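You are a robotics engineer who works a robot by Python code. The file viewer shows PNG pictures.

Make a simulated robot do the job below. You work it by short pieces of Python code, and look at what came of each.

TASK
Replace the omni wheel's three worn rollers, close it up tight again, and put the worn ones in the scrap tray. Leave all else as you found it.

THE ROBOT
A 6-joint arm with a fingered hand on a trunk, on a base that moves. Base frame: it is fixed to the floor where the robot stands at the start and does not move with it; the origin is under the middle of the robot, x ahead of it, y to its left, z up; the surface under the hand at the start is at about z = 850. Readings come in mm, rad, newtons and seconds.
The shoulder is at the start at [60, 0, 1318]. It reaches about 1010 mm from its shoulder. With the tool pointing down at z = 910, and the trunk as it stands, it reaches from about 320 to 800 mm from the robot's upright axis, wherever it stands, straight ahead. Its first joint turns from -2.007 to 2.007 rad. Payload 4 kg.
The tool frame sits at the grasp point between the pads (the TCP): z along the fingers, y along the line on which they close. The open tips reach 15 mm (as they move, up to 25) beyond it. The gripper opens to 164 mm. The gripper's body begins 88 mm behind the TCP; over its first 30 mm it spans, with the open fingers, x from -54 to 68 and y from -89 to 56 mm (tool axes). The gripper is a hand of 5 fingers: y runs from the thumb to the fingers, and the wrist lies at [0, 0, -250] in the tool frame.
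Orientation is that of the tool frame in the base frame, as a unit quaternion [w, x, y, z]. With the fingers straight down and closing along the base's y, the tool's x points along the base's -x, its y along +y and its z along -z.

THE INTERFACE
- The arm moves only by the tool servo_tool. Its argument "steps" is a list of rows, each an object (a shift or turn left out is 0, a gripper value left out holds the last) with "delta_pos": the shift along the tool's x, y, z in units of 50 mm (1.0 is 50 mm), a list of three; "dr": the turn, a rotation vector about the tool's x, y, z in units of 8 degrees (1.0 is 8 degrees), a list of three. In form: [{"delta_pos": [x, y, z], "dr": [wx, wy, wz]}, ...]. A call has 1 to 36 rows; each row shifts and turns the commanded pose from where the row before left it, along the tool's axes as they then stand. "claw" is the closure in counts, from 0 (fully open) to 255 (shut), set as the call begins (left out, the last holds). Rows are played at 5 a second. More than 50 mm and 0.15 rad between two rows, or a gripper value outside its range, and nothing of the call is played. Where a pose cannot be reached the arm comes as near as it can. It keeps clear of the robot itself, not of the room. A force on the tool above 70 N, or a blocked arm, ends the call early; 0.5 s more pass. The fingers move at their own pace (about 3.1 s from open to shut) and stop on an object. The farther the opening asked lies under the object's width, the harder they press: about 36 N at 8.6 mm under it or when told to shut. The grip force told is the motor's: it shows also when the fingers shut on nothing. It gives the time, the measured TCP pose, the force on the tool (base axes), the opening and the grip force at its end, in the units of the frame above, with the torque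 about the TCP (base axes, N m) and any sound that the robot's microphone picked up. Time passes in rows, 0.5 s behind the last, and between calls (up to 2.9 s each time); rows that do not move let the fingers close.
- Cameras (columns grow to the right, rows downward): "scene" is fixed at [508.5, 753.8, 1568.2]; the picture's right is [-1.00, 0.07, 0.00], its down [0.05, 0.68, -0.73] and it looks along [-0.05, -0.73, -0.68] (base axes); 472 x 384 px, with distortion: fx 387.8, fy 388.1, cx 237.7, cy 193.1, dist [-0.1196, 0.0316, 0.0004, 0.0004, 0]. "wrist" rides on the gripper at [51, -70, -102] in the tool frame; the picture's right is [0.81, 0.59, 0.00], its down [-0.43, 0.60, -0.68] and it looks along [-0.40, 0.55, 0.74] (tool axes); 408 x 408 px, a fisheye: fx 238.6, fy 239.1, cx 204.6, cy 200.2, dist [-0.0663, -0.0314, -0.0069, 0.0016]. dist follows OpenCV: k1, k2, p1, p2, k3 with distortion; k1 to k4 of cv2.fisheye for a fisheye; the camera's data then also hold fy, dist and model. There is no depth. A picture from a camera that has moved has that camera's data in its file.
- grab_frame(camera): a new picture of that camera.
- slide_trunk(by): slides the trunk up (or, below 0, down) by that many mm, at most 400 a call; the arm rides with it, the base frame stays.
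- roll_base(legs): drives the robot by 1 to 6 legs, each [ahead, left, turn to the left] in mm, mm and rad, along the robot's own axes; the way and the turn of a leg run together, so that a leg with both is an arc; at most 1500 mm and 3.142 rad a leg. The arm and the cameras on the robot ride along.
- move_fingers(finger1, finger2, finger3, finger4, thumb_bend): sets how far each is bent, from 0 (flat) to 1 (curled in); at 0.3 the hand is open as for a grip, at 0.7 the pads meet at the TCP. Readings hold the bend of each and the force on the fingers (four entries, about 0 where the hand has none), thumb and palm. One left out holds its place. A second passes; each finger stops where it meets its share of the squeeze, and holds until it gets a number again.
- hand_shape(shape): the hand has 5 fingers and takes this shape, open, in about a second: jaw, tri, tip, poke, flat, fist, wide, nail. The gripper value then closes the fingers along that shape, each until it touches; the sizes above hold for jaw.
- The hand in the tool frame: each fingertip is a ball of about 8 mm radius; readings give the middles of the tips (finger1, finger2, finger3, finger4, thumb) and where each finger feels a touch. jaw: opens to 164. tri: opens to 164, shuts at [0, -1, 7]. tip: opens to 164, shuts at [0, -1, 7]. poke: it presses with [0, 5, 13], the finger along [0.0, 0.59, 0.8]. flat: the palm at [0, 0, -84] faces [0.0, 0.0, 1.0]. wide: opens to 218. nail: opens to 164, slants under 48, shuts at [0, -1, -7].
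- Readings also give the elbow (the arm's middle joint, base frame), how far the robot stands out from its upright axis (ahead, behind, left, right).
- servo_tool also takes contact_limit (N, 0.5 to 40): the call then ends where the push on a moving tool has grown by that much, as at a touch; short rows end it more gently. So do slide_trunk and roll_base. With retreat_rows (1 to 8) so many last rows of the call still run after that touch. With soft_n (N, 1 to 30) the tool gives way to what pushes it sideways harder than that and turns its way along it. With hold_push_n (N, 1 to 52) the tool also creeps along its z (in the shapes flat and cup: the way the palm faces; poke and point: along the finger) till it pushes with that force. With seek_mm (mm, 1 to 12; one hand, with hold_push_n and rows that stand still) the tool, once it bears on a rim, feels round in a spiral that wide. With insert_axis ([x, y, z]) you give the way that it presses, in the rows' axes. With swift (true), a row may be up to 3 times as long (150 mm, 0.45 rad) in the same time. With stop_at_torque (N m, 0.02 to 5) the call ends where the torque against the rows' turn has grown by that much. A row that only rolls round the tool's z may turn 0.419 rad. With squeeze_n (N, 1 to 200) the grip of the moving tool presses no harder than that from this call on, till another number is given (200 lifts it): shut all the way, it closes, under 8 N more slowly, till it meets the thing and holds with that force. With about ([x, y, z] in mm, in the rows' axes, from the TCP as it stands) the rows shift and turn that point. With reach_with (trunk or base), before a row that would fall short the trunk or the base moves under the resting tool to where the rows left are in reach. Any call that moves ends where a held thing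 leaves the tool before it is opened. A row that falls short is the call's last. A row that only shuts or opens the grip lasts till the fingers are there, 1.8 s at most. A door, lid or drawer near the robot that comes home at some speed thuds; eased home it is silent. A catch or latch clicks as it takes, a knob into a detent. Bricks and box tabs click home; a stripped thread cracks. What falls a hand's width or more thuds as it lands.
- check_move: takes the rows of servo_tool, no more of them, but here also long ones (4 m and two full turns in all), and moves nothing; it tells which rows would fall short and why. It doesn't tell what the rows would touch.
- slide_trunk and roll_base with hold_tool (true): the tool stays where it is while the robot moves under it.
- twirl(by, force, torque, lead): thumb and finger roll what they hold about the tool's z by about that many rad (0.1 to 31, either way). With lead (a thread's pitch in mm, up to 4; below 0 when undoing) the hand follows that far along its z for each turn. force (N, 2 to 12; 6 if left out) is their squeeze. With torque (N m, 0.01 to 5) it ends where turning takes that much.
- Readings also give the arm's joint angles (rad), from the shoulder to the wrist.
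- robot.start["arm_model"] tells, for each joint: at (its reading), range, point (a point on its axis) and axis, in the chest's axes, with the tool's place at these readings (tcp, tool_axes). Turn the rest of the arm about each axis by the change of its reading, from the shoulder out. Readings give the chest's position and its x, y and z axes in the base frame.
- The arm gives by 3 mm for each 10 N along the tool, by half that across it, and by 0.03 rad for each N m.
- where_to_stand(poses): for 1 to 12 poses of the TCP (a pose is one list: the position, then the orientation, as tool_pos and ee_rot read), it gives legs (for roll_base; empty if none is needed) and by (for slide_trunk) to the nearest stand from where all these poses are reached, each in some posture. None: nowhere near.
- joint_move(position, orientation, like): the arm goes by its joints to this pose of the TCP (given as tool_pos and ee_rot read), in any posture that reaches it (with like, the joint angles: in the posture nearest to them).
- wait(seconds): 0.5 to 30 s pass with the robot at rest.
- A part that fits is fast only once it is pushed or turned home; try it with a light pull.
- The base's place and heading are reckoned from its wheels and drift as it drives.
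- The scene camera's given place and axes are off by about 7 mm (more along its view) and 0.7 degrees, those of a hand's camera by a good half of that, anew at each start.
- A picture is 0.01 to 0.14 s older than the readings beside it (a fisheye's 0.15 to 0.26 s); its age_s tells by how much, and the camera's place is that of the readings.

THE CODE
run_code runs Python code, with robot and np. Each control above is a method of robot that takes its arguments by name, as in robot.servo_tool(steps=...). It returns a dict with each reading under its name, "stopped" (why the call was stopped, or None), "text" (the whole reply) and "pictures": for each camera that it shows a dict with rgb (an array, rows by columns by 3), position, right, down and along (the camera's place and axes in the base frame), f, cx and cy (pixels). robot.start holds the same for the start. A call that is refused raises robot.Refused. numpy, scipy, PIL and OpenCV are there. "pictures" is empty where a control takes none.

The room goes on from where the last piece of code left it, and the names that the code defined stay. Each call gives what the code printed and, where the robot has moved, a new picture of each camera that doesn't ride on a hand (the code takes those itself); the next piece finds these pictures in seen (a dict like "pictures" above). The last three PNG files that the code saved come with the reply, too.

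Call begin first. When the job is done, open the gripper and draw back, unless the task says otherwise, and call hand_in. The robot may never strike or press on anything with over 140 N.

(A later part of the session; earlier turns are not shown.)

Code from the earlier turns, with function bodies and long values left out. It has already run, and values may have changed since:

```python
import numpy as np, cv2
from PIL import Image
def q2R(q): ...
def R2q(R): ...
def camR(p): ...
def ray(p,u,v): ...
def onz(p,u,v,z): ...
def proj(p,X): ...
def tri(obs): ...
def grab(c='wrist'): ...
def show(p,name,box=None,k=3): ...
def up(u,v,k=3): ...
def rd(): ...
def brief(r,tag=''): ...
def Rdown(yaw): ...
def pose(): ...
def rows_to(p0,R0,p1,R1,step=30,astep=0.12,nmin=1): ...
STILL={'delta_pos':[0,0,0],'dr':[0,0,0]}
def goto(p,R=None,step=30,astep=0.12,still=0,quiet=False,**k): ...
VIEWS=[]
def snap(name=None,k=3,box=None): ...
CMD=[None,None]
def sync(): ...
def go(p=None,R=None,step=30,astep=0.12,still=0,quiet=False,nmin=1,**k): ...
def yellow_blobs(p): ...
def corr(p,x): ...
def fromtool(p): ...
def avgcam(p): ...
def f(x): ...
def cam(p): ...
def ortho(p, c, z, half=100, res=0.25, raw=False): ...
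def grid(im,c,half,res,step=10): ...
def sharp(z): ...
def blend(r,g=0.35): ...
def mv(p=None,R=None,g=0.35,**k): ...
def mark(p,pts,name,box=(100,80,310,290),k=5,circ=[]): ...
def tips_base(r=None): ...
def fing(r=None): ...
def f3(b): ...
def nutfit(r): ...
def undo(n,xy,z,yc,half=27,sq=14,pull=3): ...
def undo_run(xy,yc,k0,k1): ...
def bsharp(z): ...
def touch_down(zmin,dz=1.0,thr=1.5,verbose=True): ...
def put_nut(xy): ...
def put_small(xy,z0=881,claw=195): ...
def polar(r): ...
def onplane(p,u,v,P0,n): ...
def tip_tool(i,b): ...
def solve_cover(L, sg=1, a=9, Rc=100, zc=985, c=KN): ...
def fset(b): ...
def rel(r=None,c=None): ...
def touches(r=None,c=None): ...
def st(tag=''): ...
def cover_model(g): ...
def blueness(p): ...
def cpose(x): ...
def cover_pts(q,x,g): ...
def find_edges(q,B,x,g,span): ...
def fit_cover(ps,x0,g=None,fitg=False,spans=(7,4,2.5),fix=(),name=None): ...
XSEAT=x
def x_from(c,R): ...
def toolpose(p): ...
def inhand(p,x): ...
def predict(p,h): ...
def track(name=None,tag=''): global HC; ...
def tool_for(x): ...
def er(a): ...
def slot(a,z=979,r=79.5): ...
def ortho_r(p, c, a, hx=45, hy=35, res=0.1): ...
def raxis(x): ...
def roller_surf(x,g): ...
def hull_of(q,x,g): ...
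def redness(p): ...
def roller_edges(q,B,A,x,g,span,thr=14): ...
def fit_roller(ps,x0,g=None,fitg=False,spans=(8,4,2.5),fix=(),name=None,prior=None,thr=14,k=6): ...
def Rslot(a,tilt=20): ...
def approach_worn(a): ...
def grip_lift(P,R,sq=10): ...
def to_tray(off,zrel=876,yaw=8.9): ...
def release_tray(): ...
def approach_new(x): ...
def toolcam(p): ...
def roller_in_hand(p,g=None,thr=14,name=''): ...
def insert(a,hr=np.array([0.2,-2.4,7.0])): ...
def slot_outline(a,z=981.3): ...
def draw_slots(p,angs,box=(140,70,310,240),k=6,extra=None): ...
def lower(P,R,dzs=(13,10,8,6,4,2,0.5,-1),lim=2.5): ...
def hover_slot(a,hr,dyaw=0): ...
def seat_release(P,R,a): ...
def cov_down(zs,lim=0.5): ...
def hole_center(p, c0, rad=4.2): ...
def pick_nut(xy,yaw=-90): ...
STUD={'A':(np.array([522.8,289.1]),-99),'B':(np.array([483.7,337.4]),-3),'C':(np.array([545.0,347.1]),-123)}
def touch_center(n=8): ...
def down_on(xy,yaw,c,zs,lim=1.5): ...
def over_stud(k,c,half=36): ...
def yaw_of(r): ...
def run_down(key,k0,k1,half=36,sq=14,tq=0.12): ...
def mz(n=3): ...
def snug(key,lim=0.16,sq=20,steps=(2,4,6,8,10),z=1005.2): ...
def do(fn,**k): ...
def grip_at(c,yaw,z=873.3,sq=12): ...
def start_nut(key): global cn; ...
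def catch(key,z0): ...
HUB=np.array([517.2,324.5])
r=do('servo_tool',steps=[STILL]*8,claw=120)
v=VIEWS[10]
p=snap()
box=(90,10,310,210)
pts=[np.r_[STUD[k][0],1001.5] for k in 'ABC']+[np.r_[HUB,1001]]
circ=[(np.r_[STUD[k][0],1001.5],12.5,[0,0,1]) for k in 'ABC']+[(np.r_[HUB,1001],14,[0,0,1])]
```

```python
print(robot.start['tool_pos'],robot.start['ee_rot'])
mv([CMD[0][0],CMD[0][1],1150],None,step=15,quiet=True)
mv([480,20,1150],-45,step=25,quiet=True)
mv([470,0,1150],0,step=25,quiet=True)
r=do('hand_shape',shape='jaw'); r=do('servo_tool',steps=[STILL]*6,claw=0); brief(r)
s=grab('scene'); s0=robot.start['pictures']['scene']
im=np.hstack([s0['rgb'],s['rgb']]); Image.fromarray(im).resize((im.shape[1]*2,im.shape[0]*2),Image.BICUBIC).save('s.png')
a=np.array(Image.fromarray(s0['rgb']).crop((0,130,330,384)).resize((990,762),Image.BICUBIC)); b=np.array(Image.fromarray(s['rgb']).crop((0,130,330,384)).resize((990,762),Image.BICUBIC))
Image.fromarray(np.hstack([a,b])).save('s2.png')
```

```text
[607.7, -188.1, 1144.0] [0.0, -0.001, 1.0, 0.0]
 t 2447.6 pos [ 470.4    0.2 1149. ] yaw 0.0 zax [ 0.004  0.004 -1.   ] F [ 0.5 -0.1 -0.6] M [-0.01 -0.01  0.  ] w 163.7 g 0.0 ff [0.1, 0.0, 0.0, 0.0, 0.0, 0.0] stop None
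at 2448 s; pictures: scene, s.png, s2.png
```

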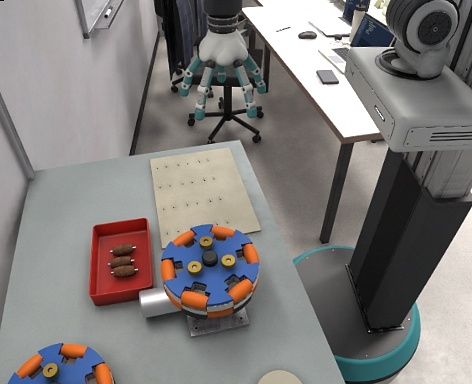

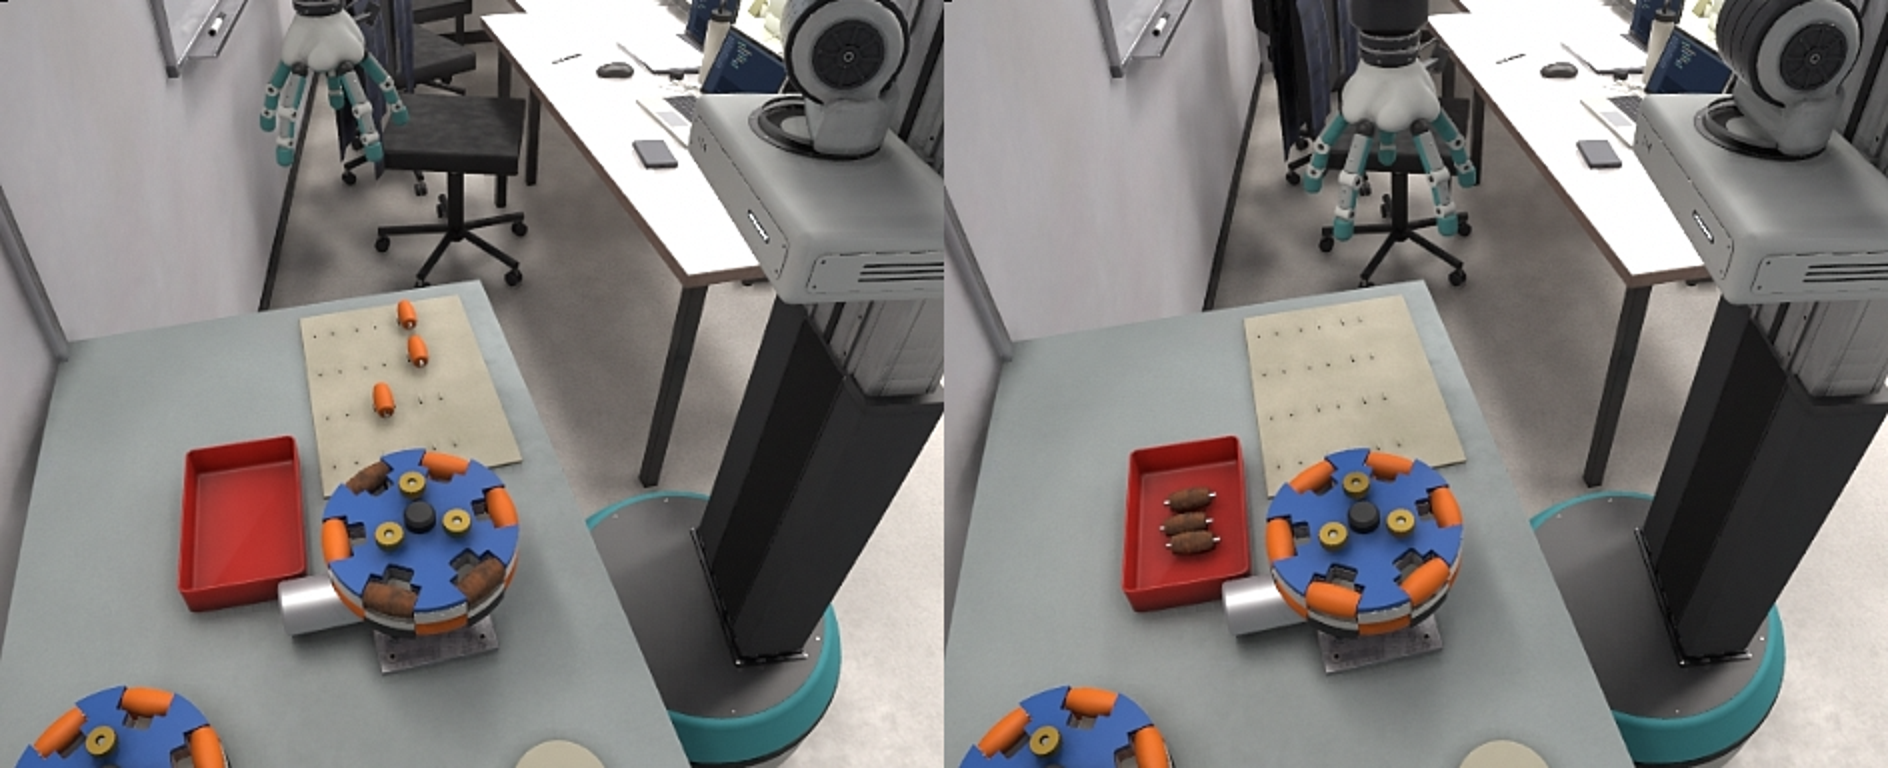

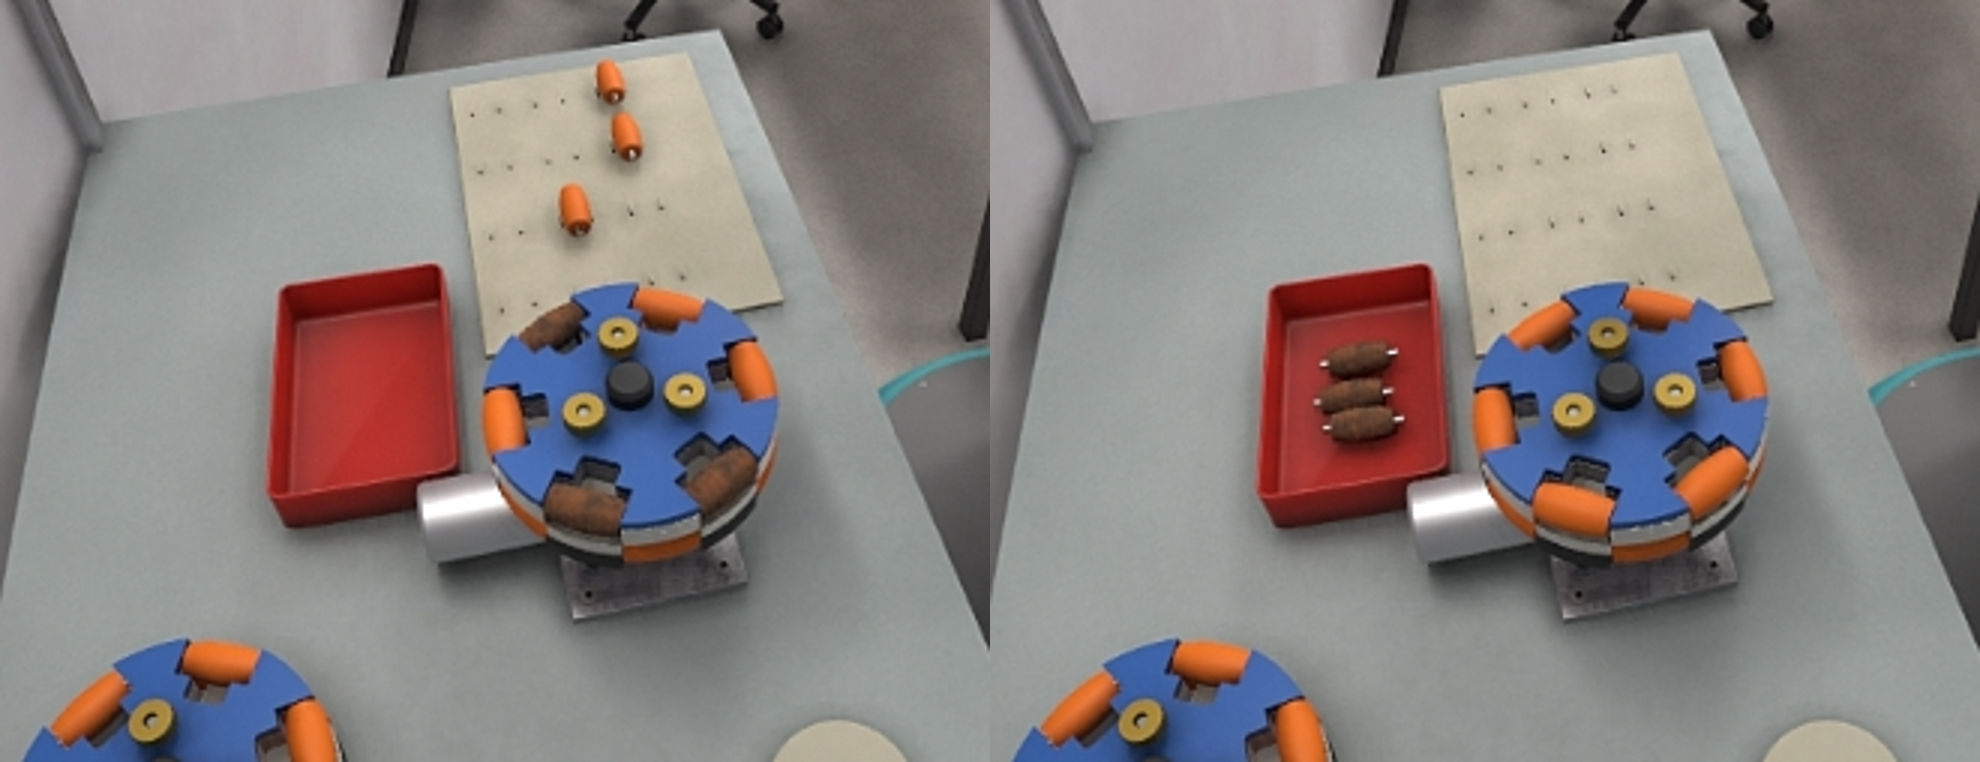

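Request:
hand_in()

```text
Handed in.
```

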